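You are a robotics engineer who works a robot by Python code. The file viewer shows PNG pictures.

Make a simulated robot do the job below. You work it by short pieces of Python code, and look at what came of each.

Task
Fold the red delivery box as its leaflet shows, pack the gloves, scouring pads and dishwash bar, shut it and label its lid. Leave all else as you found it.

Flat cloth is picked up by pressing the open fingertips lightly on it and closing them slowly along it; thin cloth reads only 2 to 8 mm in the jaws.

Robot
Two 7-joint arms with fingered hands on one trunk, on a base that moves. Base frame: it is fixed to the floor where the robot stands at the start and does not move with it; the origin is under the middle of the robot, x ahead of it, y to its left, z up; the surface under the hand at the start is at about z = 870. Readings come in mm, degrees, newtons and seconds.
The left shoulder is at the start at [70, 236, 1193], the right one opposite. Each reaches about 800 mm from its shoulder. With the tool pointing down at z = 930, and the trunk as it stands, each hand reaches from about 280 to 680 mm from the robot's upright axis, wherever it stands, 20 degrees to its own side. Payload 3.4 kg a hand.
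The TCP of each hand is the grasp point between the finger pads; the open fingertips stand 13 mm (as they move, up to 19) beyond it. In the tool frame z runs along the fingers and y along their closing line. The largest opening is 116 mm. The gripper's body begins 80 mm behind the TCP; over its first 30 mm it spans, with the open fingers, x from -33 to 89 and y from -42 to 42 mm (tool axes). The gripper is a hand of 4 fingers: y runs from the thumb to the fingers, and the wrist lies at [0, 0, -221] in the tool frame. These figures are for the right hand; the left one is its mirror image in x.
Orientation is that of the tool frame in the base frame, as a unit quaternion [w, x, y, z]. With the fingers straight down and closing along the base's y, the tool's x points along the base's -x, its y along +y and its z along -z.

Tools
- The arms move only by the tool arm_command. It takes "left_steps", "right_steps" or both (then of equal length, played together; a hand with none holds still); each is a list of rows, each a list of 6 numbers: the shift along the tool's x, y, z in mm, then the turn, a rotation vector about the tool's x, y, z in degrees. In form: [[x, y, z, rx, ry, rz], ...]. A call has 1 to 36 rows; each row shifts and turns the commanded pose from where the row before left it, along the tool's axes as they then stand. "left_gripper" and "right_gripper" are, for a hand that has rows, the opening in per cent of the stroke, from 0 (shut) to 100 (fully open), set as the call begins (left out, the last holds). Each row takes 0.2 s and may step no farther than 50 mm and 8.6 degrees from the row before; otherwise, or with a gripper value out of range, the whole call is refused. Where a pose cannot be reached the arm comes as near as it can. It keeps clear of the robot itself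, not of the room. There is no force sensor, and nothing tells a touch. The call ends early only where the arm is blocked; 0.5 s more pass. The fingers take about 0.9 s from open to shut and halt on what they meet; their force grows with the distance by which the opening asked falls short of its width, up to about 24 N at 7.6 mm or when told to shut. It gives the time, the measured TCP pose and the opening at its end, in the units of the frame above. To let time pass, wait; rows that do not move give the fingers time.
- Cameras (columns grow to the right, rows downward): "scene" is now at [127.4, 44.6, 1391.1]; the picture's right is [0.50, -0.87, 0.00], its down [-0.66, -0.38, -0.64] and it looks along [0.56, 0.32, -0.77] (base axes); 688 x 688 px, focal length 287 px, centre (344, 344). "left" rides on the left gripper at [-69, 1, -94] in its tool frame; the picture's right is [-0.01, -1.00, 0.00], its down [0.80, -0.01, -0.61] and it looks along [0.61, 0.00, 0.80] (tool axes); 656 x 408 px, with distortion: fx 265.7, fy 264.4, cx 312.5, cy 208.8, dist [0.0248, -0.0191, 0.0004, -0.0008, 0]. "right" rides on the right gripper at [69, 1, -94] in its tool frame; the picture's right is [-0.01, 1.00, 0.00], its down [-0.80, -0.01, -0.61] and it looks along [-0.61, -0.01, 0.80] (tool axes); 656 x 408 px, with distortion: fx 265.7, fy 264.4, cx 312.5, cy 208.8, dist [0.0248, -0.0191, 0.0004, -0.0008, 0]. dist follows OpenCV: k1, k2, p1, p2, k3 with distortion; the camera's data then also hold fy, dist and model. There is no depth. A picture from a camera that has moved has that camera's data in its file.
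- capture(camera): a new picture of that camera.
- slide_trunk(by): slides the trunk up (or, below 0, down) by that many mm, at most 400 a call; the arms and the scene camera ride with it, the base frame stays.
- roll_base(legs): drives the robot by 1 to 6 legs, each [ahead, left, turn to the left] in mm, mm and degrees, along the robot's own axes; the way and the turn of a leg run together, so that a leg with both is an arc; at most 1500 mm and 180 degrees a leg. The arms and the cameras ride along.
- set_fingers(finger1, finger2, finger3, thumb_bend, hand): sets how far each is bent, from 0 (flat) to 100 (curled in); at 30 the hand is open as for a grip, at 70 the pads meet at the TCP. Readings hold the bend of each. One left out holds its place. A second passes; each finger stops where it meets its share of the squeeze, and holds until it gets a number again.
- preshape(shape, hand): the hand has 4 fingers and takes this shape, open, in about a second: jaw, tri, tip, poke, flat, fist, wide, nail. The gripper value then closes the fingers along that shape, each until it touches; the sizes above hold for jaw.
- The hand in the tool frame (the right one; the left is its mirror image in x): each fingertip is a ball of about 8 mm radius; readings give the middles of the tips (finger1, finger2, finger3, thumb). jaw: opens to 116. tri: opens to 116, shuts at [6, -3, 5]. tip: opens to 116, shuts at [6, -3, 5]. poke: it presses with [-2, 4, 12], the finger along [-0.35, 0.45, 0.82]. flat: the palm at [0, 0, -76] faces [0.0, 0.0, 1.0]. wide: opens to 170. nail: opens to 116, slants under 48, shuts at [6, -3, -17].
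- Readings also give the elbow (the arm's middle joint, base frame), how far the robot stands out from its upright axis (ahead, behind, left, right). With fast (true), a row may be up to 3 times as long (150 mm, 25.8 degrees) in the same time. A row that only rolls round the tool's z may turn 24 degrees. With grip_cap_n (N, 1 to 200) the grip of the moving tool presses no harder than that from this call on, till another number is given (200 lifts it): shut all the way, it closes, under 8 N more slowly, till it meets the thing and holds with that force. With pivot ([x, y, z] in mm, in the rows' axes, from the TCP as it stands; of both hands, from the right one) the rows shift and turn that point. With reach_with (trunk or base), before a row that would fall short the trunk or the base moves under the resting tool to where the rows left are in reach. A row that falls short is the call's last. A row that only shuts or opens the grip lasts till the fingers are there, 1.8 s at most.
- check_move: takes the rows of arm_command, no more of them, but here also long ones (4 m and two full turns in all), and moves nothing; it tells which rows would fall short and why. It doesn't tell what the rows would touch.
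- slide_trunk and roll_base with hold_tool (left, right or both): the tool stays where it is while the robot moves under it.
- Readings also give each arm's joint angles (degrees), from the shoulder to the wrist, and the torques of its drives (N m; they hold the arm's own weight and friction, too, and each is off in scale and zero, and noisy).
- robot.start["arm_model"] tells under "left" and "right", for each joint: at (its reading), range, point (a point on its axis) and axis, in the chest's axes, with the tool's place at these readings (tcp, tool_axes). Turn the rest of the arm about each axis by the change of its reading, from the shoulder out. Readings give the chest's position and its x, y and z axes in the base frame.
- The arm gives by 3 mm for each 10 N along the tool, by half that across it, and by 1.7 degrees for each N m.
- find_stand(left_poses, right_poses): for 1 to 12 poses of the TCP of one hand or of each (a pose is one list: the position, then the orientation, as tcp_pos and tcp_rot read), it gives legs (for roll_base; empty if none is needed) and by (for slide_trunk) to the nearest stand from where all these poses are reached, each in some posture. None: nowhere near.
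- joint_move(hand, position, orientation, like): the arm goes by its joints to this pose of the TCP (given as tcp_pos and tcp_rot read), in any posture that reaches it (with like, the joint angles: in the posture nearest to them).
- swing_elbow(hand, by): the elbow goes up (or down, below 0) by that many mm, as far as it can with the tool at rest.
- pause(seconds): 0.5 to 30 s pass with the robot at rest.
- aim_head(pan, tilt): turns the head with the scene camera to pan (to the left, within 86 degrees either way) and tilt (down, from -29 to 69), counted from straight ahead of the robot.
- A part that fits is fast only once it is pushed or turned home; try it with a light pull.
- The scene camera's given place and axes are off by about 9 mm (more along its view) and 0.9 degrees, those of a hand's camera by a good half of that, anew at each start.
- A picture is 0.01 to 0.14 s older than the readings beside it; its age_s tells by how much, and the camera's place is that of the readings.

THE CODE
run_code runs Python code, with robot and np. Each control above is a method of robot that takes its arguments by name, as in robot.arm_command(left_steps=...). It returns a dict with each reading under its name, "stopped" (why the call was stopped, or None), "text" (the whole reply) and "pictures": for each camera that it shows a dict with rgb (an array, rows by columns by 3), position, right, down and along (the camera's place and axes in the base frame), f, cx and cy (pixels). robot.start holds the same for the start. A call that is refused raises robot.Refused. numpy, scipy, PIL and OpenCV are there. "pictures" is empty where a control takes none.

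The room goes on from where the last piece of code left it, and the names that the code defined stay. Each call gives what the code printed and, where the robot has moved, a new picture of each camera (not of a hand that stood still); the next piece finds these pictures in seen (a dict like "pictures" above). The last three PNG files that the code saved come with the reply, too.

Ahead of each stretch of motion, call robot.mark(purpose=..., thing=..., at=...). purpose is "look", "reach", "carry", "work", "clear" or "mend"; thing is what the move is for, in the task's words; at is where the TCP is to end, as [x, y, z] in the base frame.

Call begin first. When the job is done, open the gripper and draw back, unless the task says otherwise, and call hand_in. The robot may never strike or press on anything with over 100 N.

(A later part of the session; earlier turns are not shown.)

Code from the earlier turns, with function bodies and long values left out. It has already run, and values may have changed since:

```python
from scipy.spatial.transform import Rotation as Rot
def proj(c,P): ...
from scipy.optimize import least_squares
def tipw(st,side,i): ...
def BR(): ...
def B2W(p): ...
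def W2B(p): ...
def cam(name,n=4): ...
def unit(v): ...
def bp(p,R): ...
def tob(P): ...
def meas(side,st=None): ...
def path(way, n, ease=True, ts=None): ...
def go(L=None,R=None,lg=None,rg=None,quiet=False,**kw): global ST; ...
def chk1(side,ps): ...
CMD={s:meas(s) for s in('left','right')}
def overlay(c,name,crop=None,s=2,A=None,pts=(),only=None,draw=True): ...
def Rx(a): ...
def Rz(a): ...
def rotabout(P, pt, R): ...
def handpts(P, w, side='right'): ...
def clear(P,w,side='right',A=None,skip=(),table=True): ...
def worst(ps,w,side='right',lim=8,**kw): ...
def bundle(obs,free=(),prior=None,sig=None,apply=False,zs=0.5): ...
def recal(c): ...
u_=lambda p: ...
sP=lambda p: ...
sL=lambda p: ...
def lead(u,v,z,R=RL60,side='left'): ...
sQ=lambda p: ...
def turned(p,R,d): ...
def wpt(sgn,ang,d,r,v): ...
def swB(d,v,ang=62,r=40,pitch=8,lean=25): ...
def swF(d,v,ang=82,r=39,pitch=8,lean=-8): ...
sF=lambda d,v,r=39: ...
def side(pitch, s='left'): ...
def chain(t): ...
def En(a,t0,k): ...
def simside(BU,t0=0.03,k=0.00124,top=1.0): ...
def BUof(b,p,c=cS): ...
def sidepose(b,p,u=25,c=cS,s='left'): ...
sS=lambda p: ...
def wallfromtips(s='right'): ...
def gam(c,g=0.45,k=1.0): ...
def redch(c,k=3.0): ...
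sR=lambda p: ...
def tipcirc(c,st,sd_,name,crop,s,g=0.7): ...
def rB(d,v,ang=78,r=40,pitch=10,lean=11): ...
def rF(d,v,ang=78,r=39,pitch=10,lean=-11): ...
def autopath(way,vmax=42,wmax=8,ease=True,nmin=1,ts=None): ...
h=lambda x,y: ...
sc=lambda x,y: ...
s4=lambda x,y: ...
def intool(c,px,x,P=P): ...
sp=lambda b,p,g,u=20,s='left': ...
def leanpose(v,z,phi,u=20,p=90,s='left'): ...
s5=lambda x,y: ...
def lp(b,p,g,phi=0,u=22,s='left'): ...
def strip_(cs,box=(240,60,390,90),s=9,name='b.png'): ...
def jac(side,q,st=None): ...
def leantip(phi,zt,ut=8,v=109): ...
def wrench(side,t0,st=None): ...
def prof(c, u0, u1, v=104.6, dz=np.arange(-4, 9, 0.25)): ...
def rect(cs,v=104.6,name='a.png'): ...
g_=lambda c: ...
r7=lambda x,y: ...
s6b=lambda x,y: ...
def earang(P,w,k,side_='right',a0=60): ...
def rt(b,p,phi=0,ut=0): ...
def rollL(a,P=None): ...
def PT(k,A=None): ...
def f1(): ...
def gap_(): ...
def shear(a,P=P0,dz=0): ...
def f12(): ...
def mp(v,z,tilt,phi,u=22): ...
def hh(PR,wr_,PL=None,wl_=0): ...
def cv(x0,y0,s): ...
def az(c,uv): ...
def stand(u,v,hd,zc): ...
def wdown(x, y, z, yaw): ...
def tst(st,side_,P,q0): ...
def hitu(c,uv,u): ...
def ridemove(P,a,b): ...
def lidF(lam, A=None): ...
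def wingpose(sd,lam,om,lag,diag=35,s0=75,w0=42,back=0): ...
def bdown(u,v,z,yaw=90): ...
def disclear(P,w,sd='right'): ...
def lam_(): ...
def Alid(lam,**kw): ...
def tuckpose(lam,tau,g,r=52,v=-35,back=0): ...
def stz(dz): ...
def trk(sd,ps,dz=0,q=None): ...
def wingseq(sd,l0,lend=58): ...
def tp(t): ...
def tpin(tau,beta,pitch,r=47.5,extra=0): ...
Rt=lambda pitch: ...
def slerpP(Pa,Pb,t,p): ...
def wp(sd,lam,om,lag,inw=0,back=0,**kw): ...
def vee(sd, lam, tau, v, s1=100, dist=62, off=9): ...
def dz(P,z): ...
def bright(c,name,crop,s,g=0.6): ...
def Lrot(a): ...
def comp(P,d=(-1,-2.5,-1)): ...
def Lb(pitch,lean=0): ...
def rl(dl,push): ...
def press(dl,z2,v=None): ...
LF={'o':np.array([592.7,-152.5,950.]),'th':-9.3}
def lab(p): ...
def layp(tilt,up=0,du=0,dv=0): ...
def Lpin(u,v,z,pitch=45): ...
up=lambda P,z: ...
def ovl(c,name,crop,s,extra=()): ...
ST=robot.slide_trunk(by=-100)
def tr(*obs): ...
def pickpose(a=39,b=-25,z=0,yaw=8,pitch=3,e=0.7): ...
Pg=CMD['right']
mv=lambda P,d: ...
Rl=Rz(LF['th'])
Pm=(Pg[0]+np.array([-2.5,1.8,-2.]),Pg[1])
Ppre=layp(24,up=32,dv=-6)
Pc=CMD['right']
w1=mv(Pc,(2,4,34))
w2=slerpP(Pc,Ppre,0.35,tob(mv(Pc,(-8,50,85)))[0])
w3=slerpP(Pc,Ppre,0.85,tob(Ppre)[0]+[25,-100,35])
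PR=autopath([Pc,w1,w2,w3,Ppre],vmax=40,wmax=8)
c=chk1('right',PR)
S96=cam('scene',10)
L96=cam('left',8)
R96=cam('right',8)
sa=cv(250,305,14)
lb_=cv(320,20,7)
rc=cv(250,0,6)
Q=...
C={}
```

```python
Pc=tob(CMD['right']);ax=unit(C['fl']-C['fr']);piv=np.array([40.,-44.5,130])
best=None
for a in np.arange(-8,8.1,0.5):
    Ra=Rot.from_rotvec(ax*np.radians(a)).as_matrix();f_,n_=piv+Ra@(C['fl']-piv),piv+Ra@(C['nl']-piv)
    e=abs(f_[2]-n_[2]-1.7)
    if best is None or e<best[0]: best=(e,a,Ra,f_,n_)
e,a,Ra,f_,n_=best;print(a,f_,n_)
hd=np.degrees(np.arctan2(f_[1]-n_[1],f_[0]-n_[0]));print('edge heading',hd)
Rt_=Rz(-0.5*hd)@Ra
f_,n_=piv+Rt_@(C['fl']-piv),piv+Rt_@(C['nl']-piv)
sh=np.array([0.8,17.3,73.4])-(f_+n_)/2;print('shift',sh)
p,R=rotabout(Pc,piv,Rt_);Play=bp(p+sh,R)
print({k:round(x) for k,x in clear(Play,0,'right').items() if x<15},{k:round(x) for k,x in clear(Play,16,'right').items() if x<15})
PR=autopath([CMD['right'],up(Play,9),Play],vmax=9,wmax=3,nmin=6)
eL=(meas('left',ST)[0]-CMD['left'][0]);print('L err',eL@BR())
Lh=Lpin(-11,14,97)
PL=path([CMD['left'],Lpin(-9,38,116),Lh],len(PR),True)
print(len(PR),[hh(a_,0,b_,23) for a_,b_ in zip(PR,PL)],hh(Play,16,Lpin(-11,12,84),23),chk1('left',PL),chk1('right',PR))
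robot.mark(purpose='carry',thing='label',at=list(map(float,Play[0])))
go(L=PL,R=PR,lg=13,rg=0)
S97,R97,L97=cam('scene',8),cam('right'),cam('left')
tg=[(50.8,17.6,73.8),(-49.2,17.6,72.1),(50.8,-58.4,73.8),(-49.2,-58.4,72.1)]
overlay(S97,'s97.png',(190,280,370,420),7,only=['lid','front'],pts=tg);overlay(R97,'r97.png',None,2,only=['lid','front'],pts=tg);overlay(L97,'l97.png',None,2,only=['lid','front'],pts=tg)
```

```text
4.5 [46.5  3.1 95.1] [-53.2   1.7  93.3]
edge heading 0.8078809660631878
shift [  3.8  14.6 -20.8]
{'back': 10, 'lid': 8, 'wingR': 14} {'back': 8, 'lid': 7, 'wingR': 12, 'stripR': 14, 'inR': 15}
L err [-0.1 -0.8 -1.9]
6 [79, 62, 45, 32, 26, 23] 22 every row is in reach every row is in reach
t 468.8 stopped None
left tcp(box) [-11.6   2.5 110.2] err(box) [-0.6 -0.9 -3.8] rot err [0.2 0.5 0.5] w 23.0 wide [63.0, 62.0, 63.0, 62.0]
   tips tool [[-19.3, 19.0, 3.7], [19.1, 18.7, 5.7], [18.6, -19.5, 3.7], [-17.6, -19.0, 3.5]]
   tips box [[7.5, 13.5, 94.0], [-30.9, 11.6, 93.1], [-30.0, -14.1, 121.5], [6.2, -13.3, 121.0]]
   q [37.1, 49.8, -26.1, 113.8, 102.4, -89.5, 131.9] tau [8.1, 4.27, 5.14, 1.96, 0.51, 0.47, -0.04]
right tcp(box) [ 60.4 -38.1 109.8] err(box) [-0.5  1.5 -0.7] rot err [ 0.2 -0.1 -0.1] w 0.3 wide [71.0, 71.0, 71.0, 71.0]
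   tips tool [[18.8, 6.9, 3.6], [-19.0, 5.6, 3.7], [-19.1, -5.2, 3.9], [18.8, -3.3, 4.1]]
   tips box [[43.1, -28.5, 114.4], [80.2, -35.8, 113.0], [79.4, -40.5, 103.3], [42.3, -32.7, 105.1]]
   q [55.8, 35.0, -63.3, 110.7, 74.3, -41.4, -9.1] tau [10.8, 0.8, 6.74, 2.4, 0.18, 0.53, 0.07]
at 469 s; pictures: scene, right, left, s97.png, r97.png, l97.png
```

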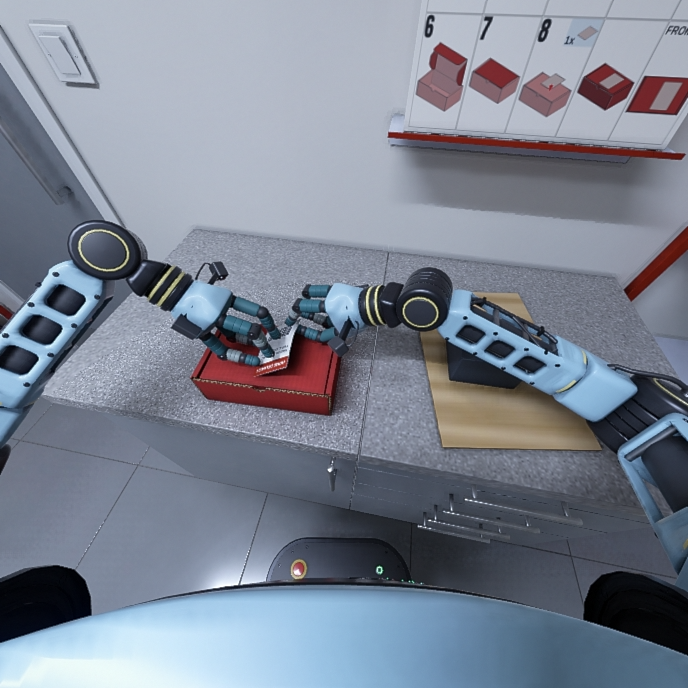

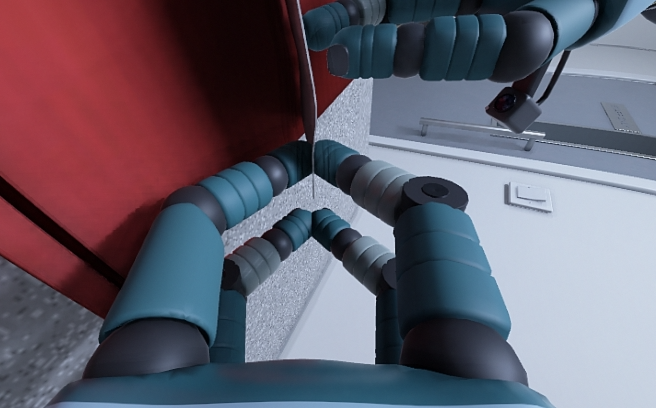

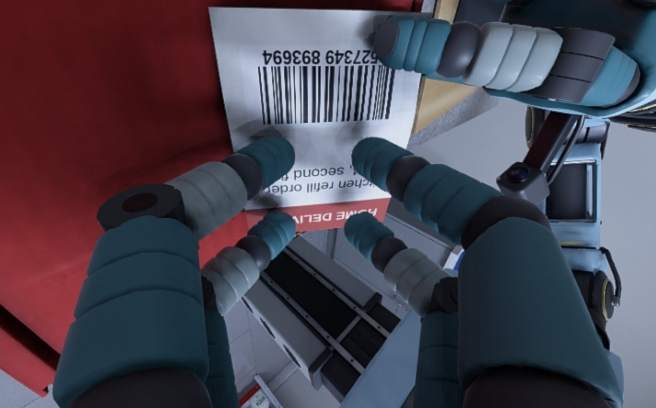

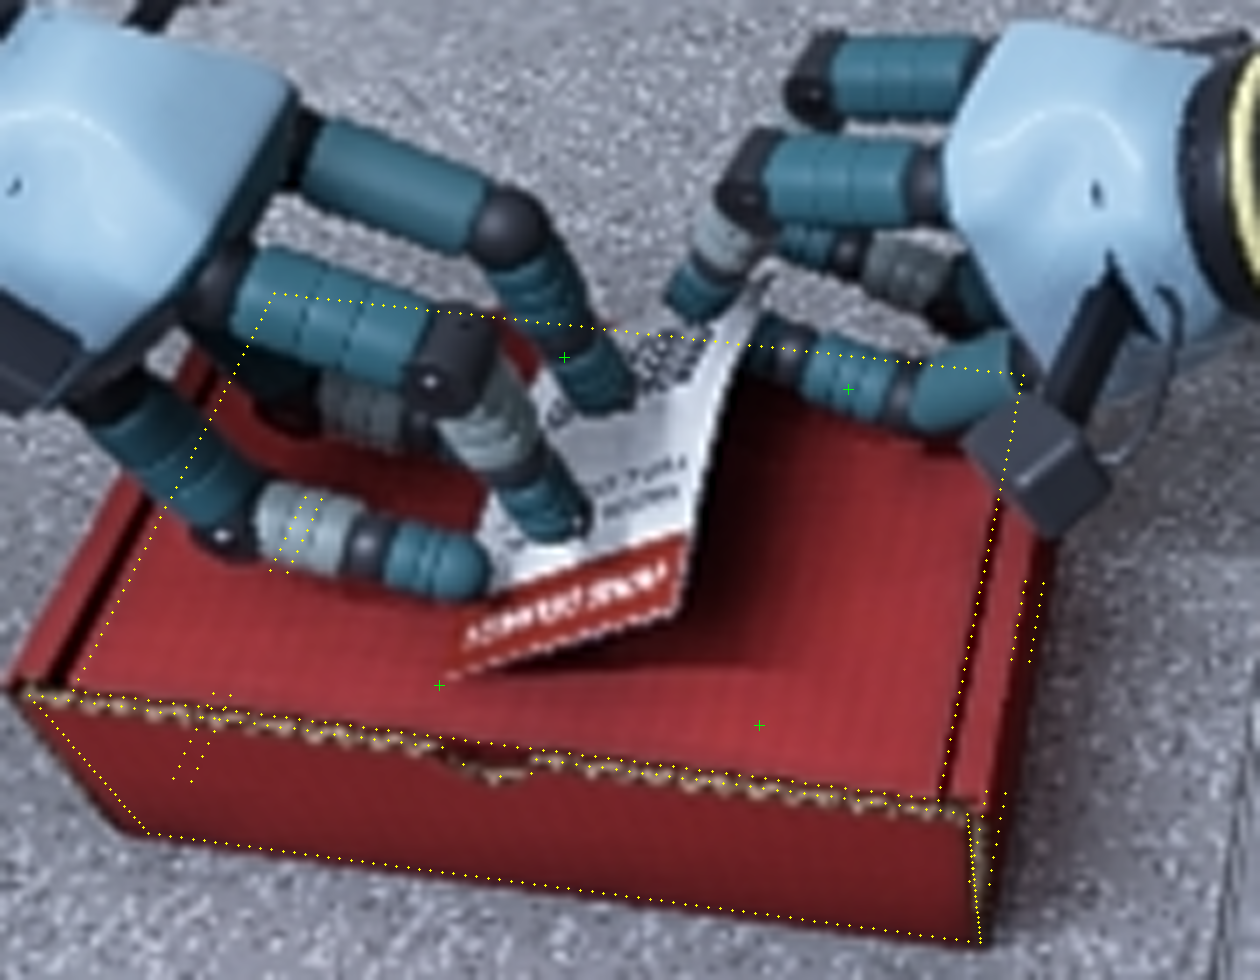

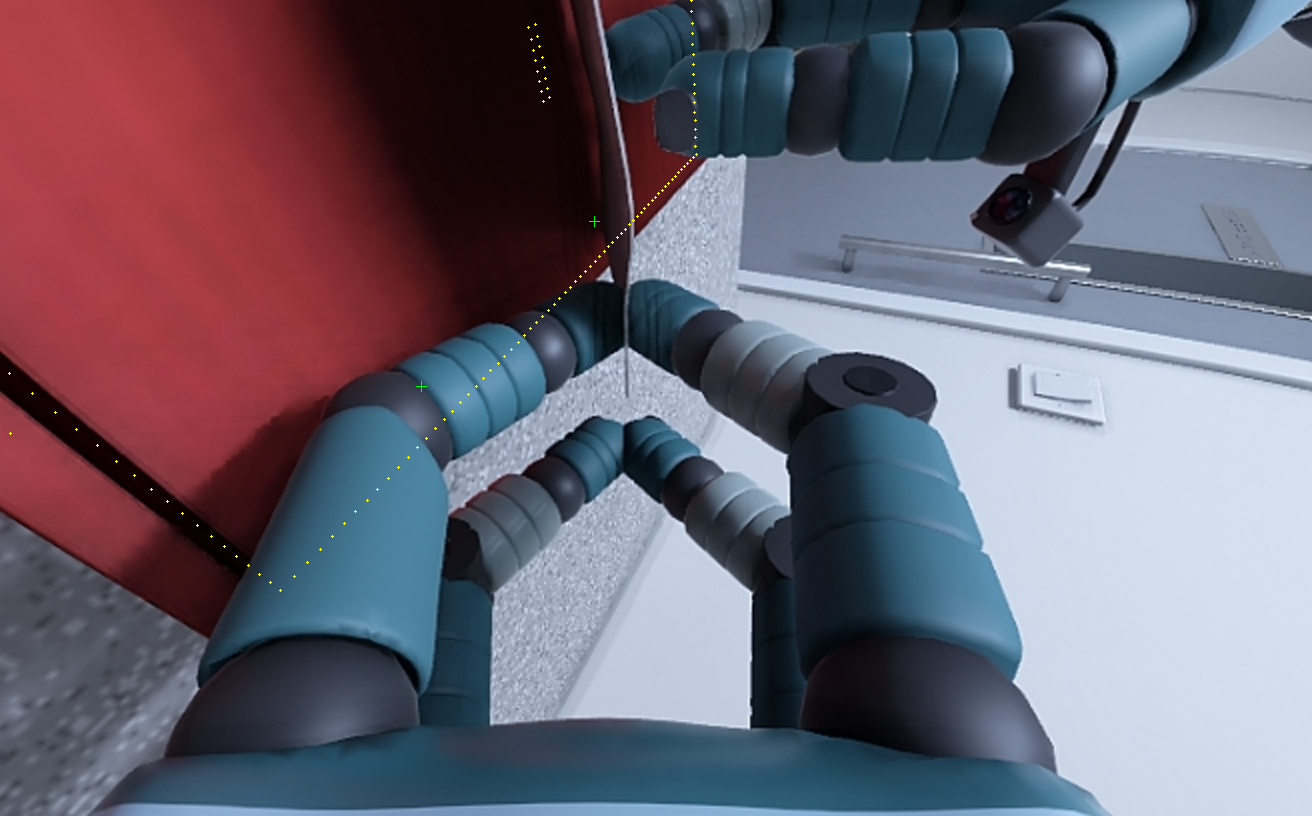

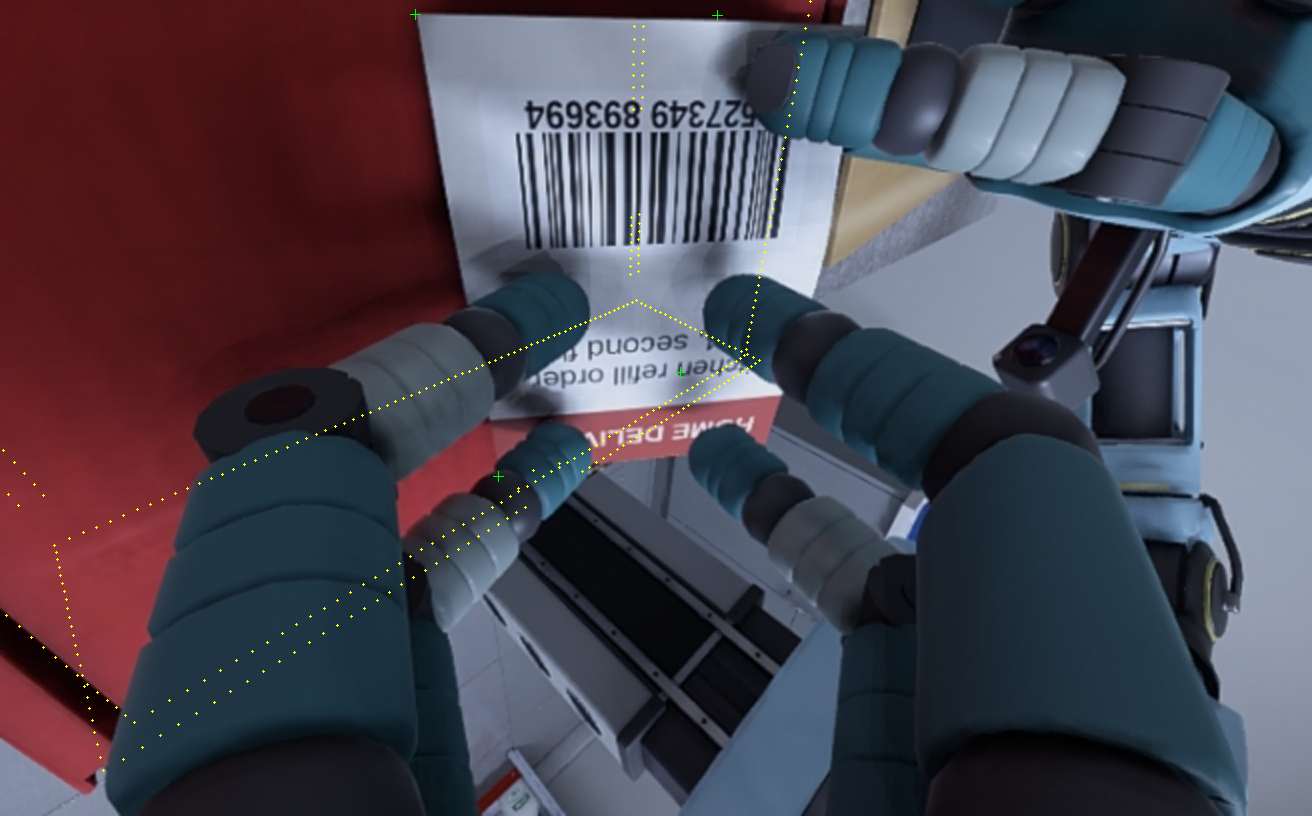

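```python
pr,Rr=tob(CMD['right'])
robot.mark(purpose='work',thing='label, pinning its edge on the lid',at=list(map(float,Lpin(-11,13.5,88.5)[0])))
go(L=[Lpin(-11,13.8,93),Lpin(-11,13.5,90),Lpin(-11,13.5,88.5)],R=[bp(pr+[0,0,-z],Rr) for z in(0.7,1.2,1.5)],lg=13,rg=0)
S98,R98,L98=cam('scene',8),cam('right'),cam('left')
overlay(S98,'s98.png',(190,280,370,420),7,only=['lid','front'],pts=tg,draw=False);overlay(R98,'r98.png',(200,0,480,220),4,only=['lid','front'],pts=tg,draw=False);overlay(L98,'l98.png',(130,0,480,300),3,only=['lid','front'],pts=tg,draw=False)
```

```text
t 470.3 stopped None
left tcp(box) [-11.1   1.  102.7] err(box) [-0.1 -1.9 -2.8] rot err [0.2 0.3 0.4] w 22.7 wide [63.0, 62.0, 63.0, 62.0]
   tips tool [[-18.8, 19.2, 5.0], [19.1, 18.7, 5.7], [18.6, -19.5, 3.7], [-17.6, -19.0, 3.5]]
   tips box [[7.5, 11.3, 85.5], [-30.4, 10.1, 85.6], [-29.5, -15.6, 113.9], [6.7, -14.8, 113.5]]
   q [35.9, 50.0, -26.4, 113.9, 101.7, -88.6, 131.0] tau [8.74, 3.2, 4.76, 2.16, 0.45, 0.32, -0.02]
right tcp(box) [ 60.9 -38.  108. ] err(box) [-0.1  1.7 -1. ] rot err [ 0.2 -0.1 -0.1] w 0.3 wide [71.0, 71.0, 71.0, 71.0]
   tips tool [[18.8, 6.9, 3.6], [-19.0, 5.6, 3.7], [-19.1, -5.2, 3.9], [18.8, -3.3, 4.1]]
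   tips box [[43.6, -28.4, 112.6], [80.7, -35.6, 111.2], [79.9, -40.3, 101.5], [42.8, -32.5, 103.3]]
   q [55.6, 35.0, -63.4, 110.8, 74.1, -41.3, -9.1] tau [11.08, 0.84, 6.96, 2.58, 0.18, 0.58, 0.08]
at 470 s; pictures: scene, left, s98.png, r98.png, l98.png
```

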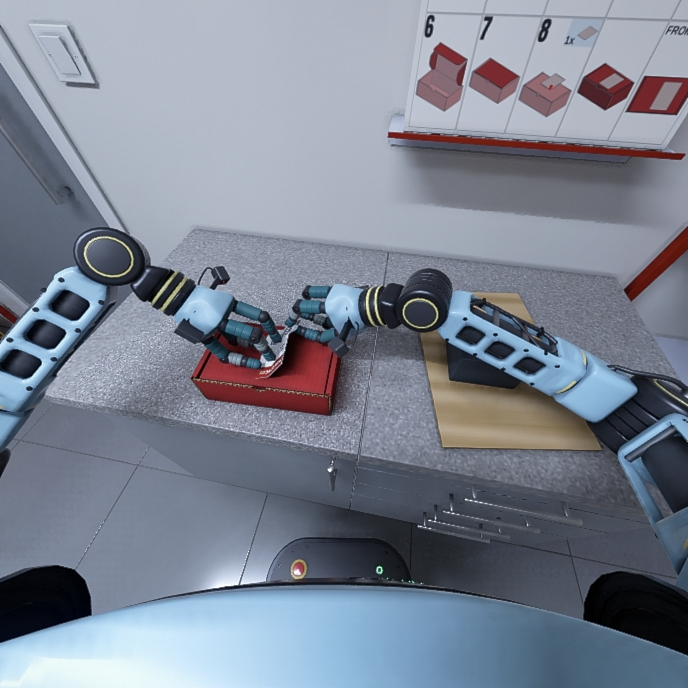

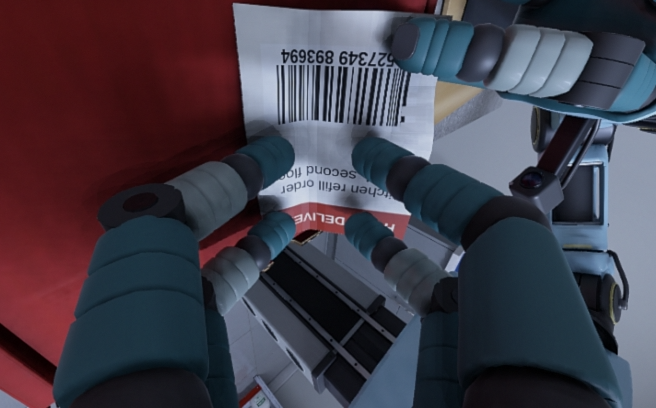

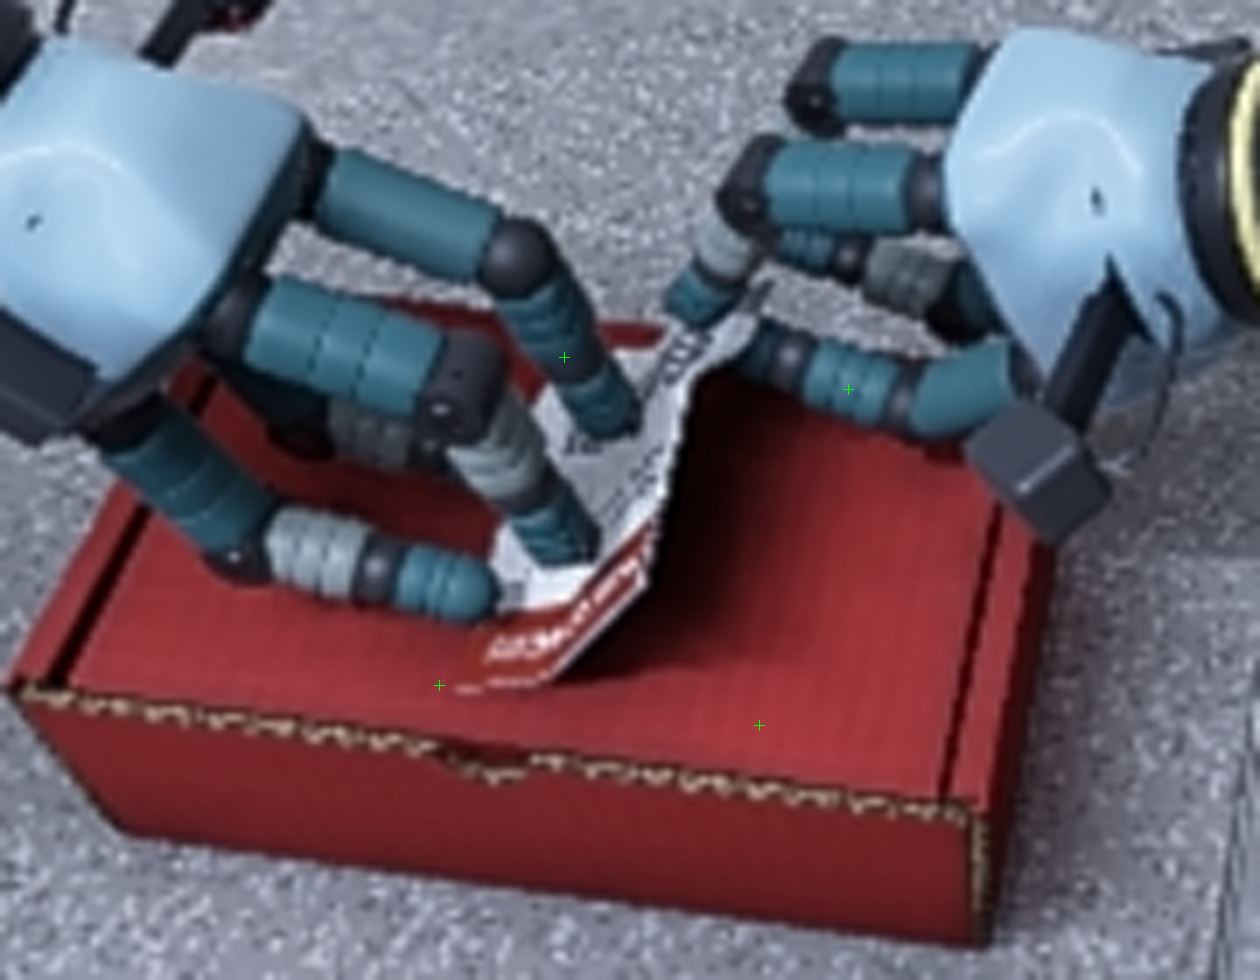

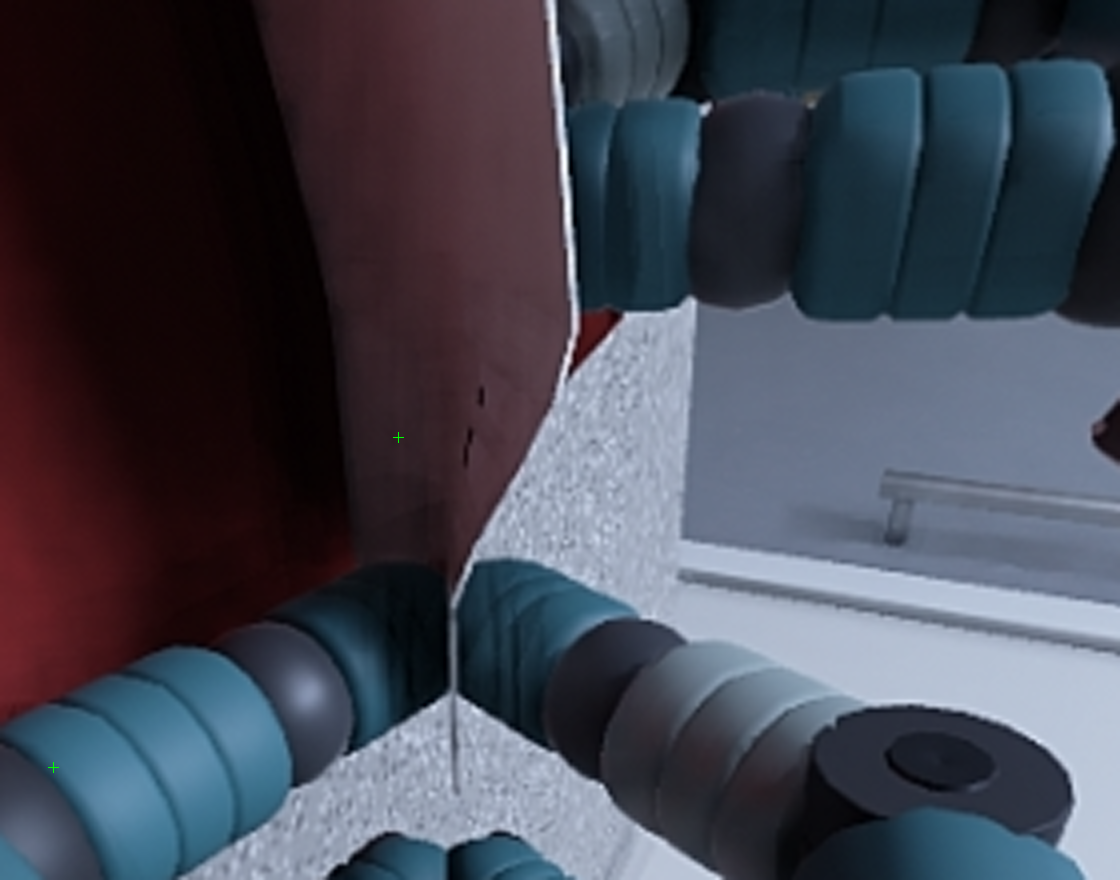

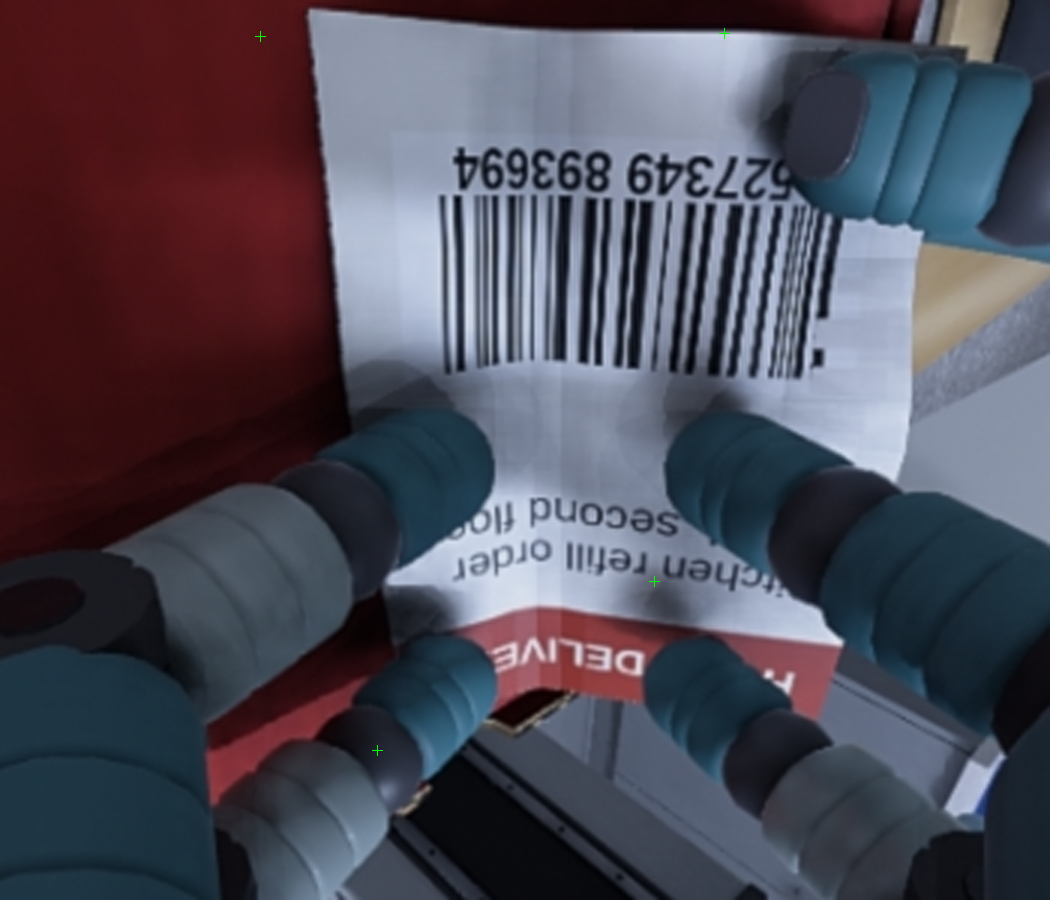

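```python
pr,Rr=tob(CMD['right'])
robot.mark(purpose='clear',thing='label',at=list(map(float,B2W(pr+[42,-70,40]))))
PR=[CMD['right']]+[bp(pr+d,Rr) for d in np.array([(6,-7,0),(16,-15,0),(28,-26,3),(38,-44,14),(42,-64,32),(42,-74,42)],float)]
PL=[Lpin(-11,13.5,87),Lpin(-11,13.5,86),Lpin(-11,13.5,85.5)]
worst(PR,16,'right',lim=9);print(chk1('right',PR))
go(L=PL,R=PR,lg=13,rg=9)
S99,R99,L99=cam('scene',8),cam('right'),cam('left')
overlay(S99,'s99.png',(190,280,370,420),7,only=['lid','front'],pts=tg,draw=False);overlay(R99,'r99.png',None,2,only=['lid','front'],pts=tg,draw=False);overlay(L99,'l99.png',(130,0,480,300),3,only=['lid','front'],pts=tg,draw=False)
```

```text
0 [ 61. -40. 109.] {'back': 6, 'lid': 5}
1 [ 67. -47. 109.] {'lid': 5, 'wingR': 9}
2 [ 77. -55. 109.] {'lid': 5, 'wingR': 6, 'stripR': 7, 'inR': 7}
3 [ 89. -66. 112.] {'back': 8, 'lid': 9, 'outR': 8, 'stripR': 7, 'inR': 8}
4 [ 99. -84. 123.] {}
5 [ 103. -104.  141.] {}
6 [ 103. -114.  151.] {}
every row is in reach
t 472.3 stopped None
left tcp(box) [-10.9   0.1 100. ] err(box) [ 0.1 -2.7 -2.5] rot err [0.2 0.5 0.5] w 22.5 wide [63.0, 62.0, 63.0, 62.0]
   tips tool [[-18.8, 19.2, 5.0], [19.1, 18.7, 5.7], [18.6, -19.5, 3.7], [-17.6, -19.0, 3.5]]
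   tips box [[7.7, 10.4, 82.8], [-30.2, 9.2, 82.9], [-29.3, -16.5, 111.3], [6.9, -15.6, 110.8]]
   q [35.6, 50.0, -26.5, 114.0, 101.5, -88.4, 130.9] tau [8.68, 3.57, 5.15, 2.2, 0.5, 0.42, -0.03]
right tcp(box) [ 102.5 -112.9  149.7] err(box) [-0.5  0.8 -1.3] rot err [ 0.2  0.  -0.2] w 15.1 wide [65.0, 65.0, 65.0, 65.0]
   tips tool [[17.8, 15.4, 4.1], [-19.6, 15.1, 4.6], [-18.6, -15.0, 4.1], [17.9, -16.5, 5.3]]
   tips box [[87.0, -99.2, 161.7], [123.8, -105.6, 160.9], [120.1, -119.3, 134.3], [84.2, -112.4, 132.8]]
   q [56.9, 44.5, -54.6, 108.7, 93.5, -47.4, -23.8] tau [11.23, 2.44, 6.97, 2.01, 0.39, 0.47, 0.03]
at 473 s; pictures: scene, right, s99.png, r99.png, l99.png
```

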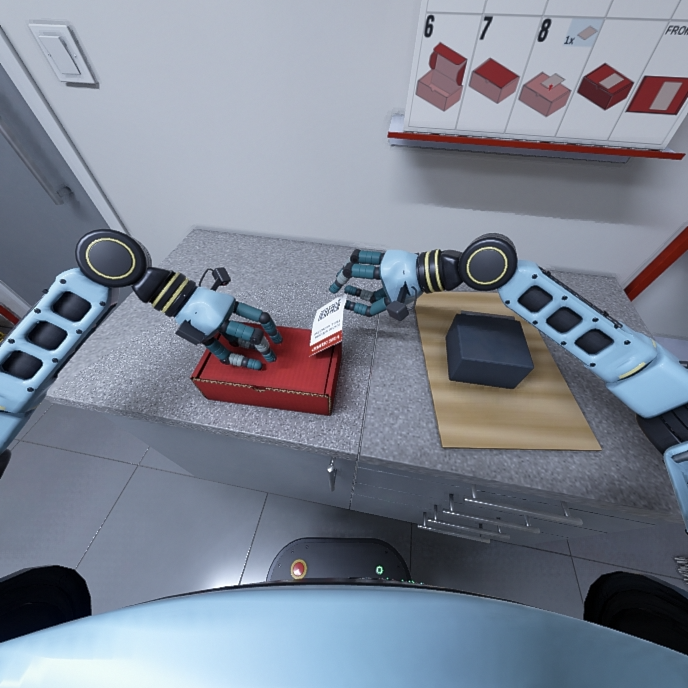

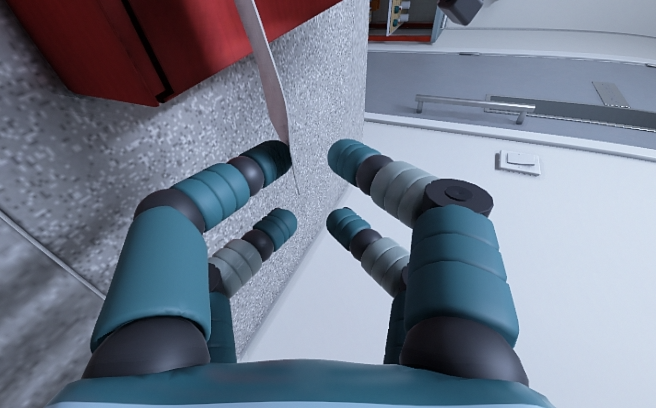

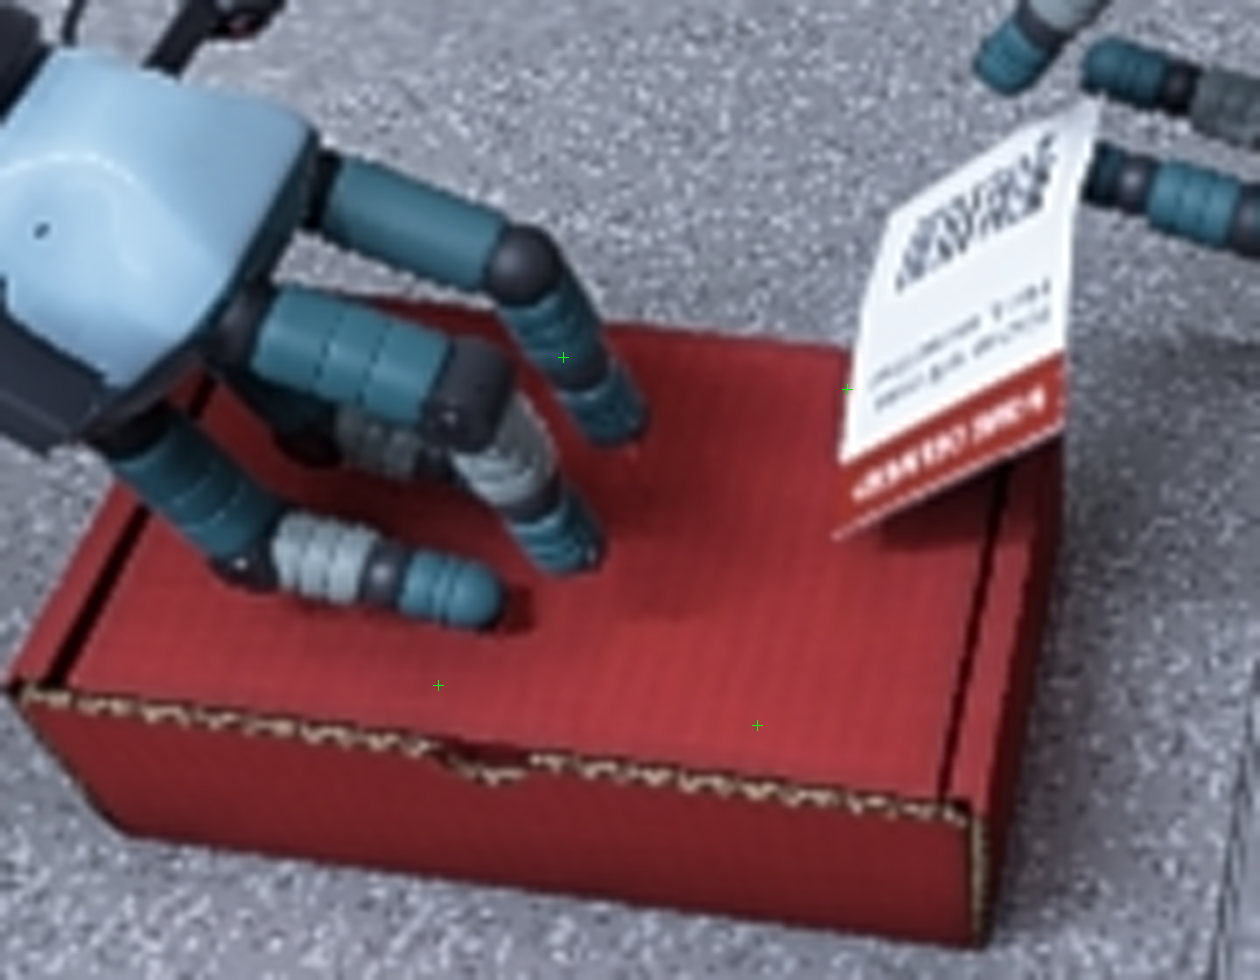

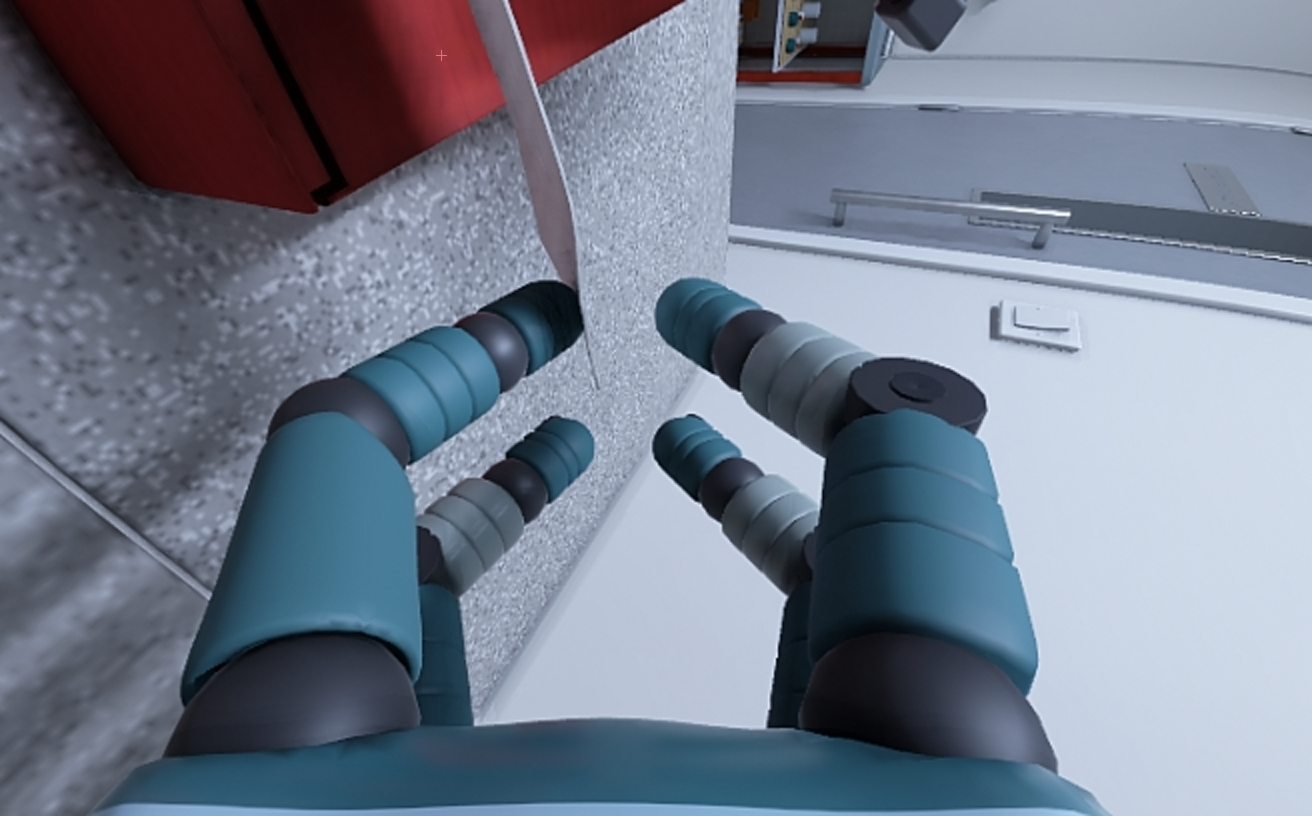

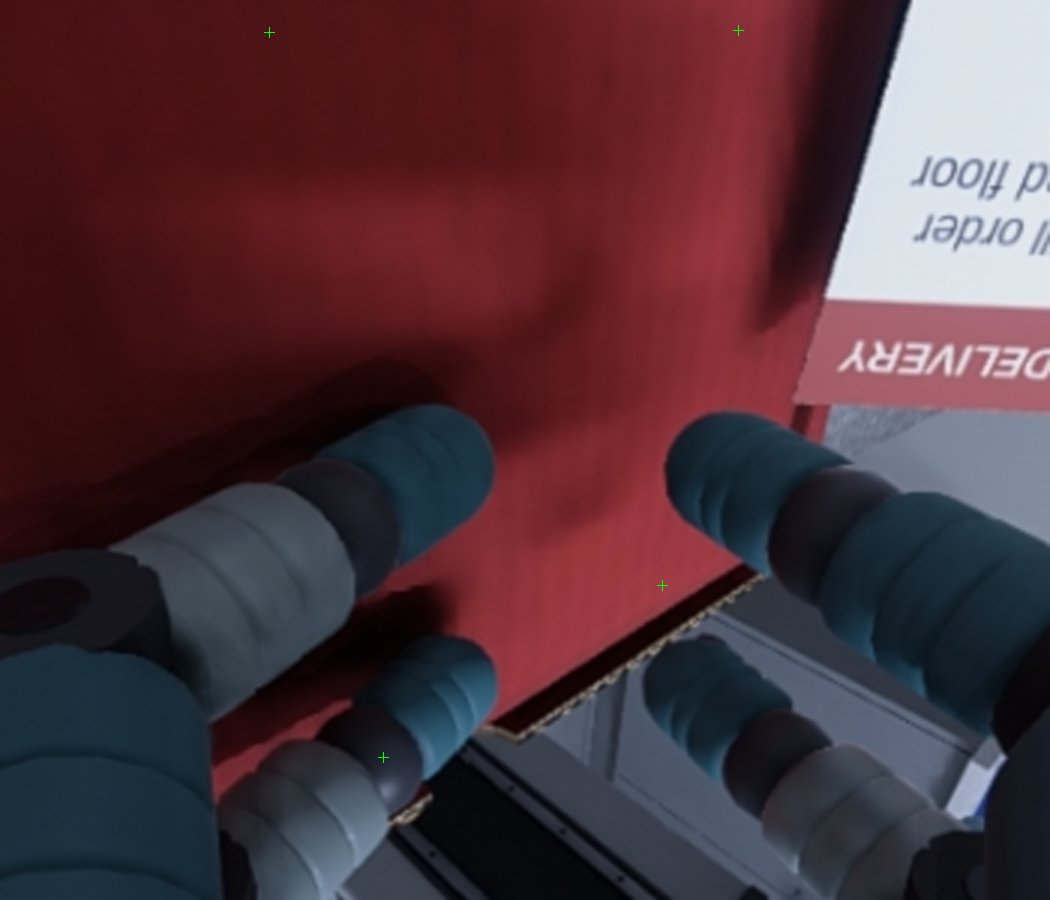

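```python
s7=cv(190,280,7);l3=cv(130,0,3)
def fitlab(obs,P0,R0):
    # label as two planes with a soft kink 33 mm from the held (far) end; obs: (cam,(a,b),pixel)
    def pt(x,a,b):
        R=Rot.from_rotvec(x[3:6]).as_matrix()@R0;k=x[6]
        q=np.array([a,b,0.]) if a>=17 else np.array([17+(a-17)*np.cos(k),b,(a-17)*np.sin(k)])
        return P0+x[:3]+R@q
    def f(x): return np.r_[np.concatenate([proj(c,B2W(pt(x,*ab)))-uv for c,ab,uv in obs]),(x[6]-0.15)*3]
    s=least_squares(f,np.r_[0,0,0,0,0,0,0.15],loss='soft_l1');print('res',s.fun.round(1),'kink',np.degrees(s.x[6]).round(1))
    return {k:pt(s.x,*ab) for k,ab in dict(fl=(50,38),fr=(50,-38),kl=(17,38),kr=(17,-38),nl=(-50,38),nr=(-50,-38)).items()}
obs=[(S99,(50,38),s7(890,215)),(S99,(50,-38),s7(1097,103)),(S99,(-50,38),s7(833,540)),(S99,(-50,-38),s7(1065,428)),(S99,(-30,38),s7(842,465)),(S99,(-30,-38),s7(1063,350)),
     (L99,(-50,38),l3(792,403)),(L99,(-30,38),l3(826,298)),(R99,(50,-38),h(597,388))]
C=fitlab(obs,np.array([42.,-90,125]),Rx(-42))
for k,v in C.items(): print(k,v.round(1))
d=unit(C['fl']-C['fr']);print('tilt',np.degrees(np.arcsin(-d[2])),'head',np.degrees(np.arctan2(d[1],d[0])))
th=W2B(tipw(ST,'right',3));print('thumb',th,'from far edge',(C['fr']-th)@unit(C['fr']-C['kr']),'from left edge',(C['fl']-th)@d,'off plane',(th-C['fr'])@unit(np.cross(C['fr']-C['kr'],d)))
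print('hand pitch',np.degrees(np.arcsin(-tob(CMD['right'])[1][2,2])))
bright(R99,'a.png',(200,0,380,210),6,0.8);overlay(L99,'l99.png',None,2,only=['lid','front','stripL','stripR'],pts=list(C.values()));overlay(R99,'r99.png',None,2,only=['lid','front','stripL','stripR'],pts=list(C.values()))
```

```text
res [ 1.  -0.4  1.7 -2.1  0.3 -1.3  0.4 -0.4  0.1 -1.   1.2 -0.5  0.   0.3 -0.9  0.1 -0.1 -0.6  0.4] kink 15.3
fl [ 94.4 -64.4  96.3]
fr [  92.9 -120.   148.1]
kl [ 61.6 -61.7  98.3]
kr [  60.1 -117.3  150. ]
nl [ -4.5 -68.3  89.2]
nr [  -6.  -124.   140.9]
tilt 42.92628317294808 head 88.43484579628722
thumb [  84.2 -112.4  132.8] from far edge 8.355537431154284 from left edge 60.16131358175986 off plane -6.871863326751141
hand pitch 27.29156110539222
at 473 s; pictures: a.png, l99.png, r99.png
```

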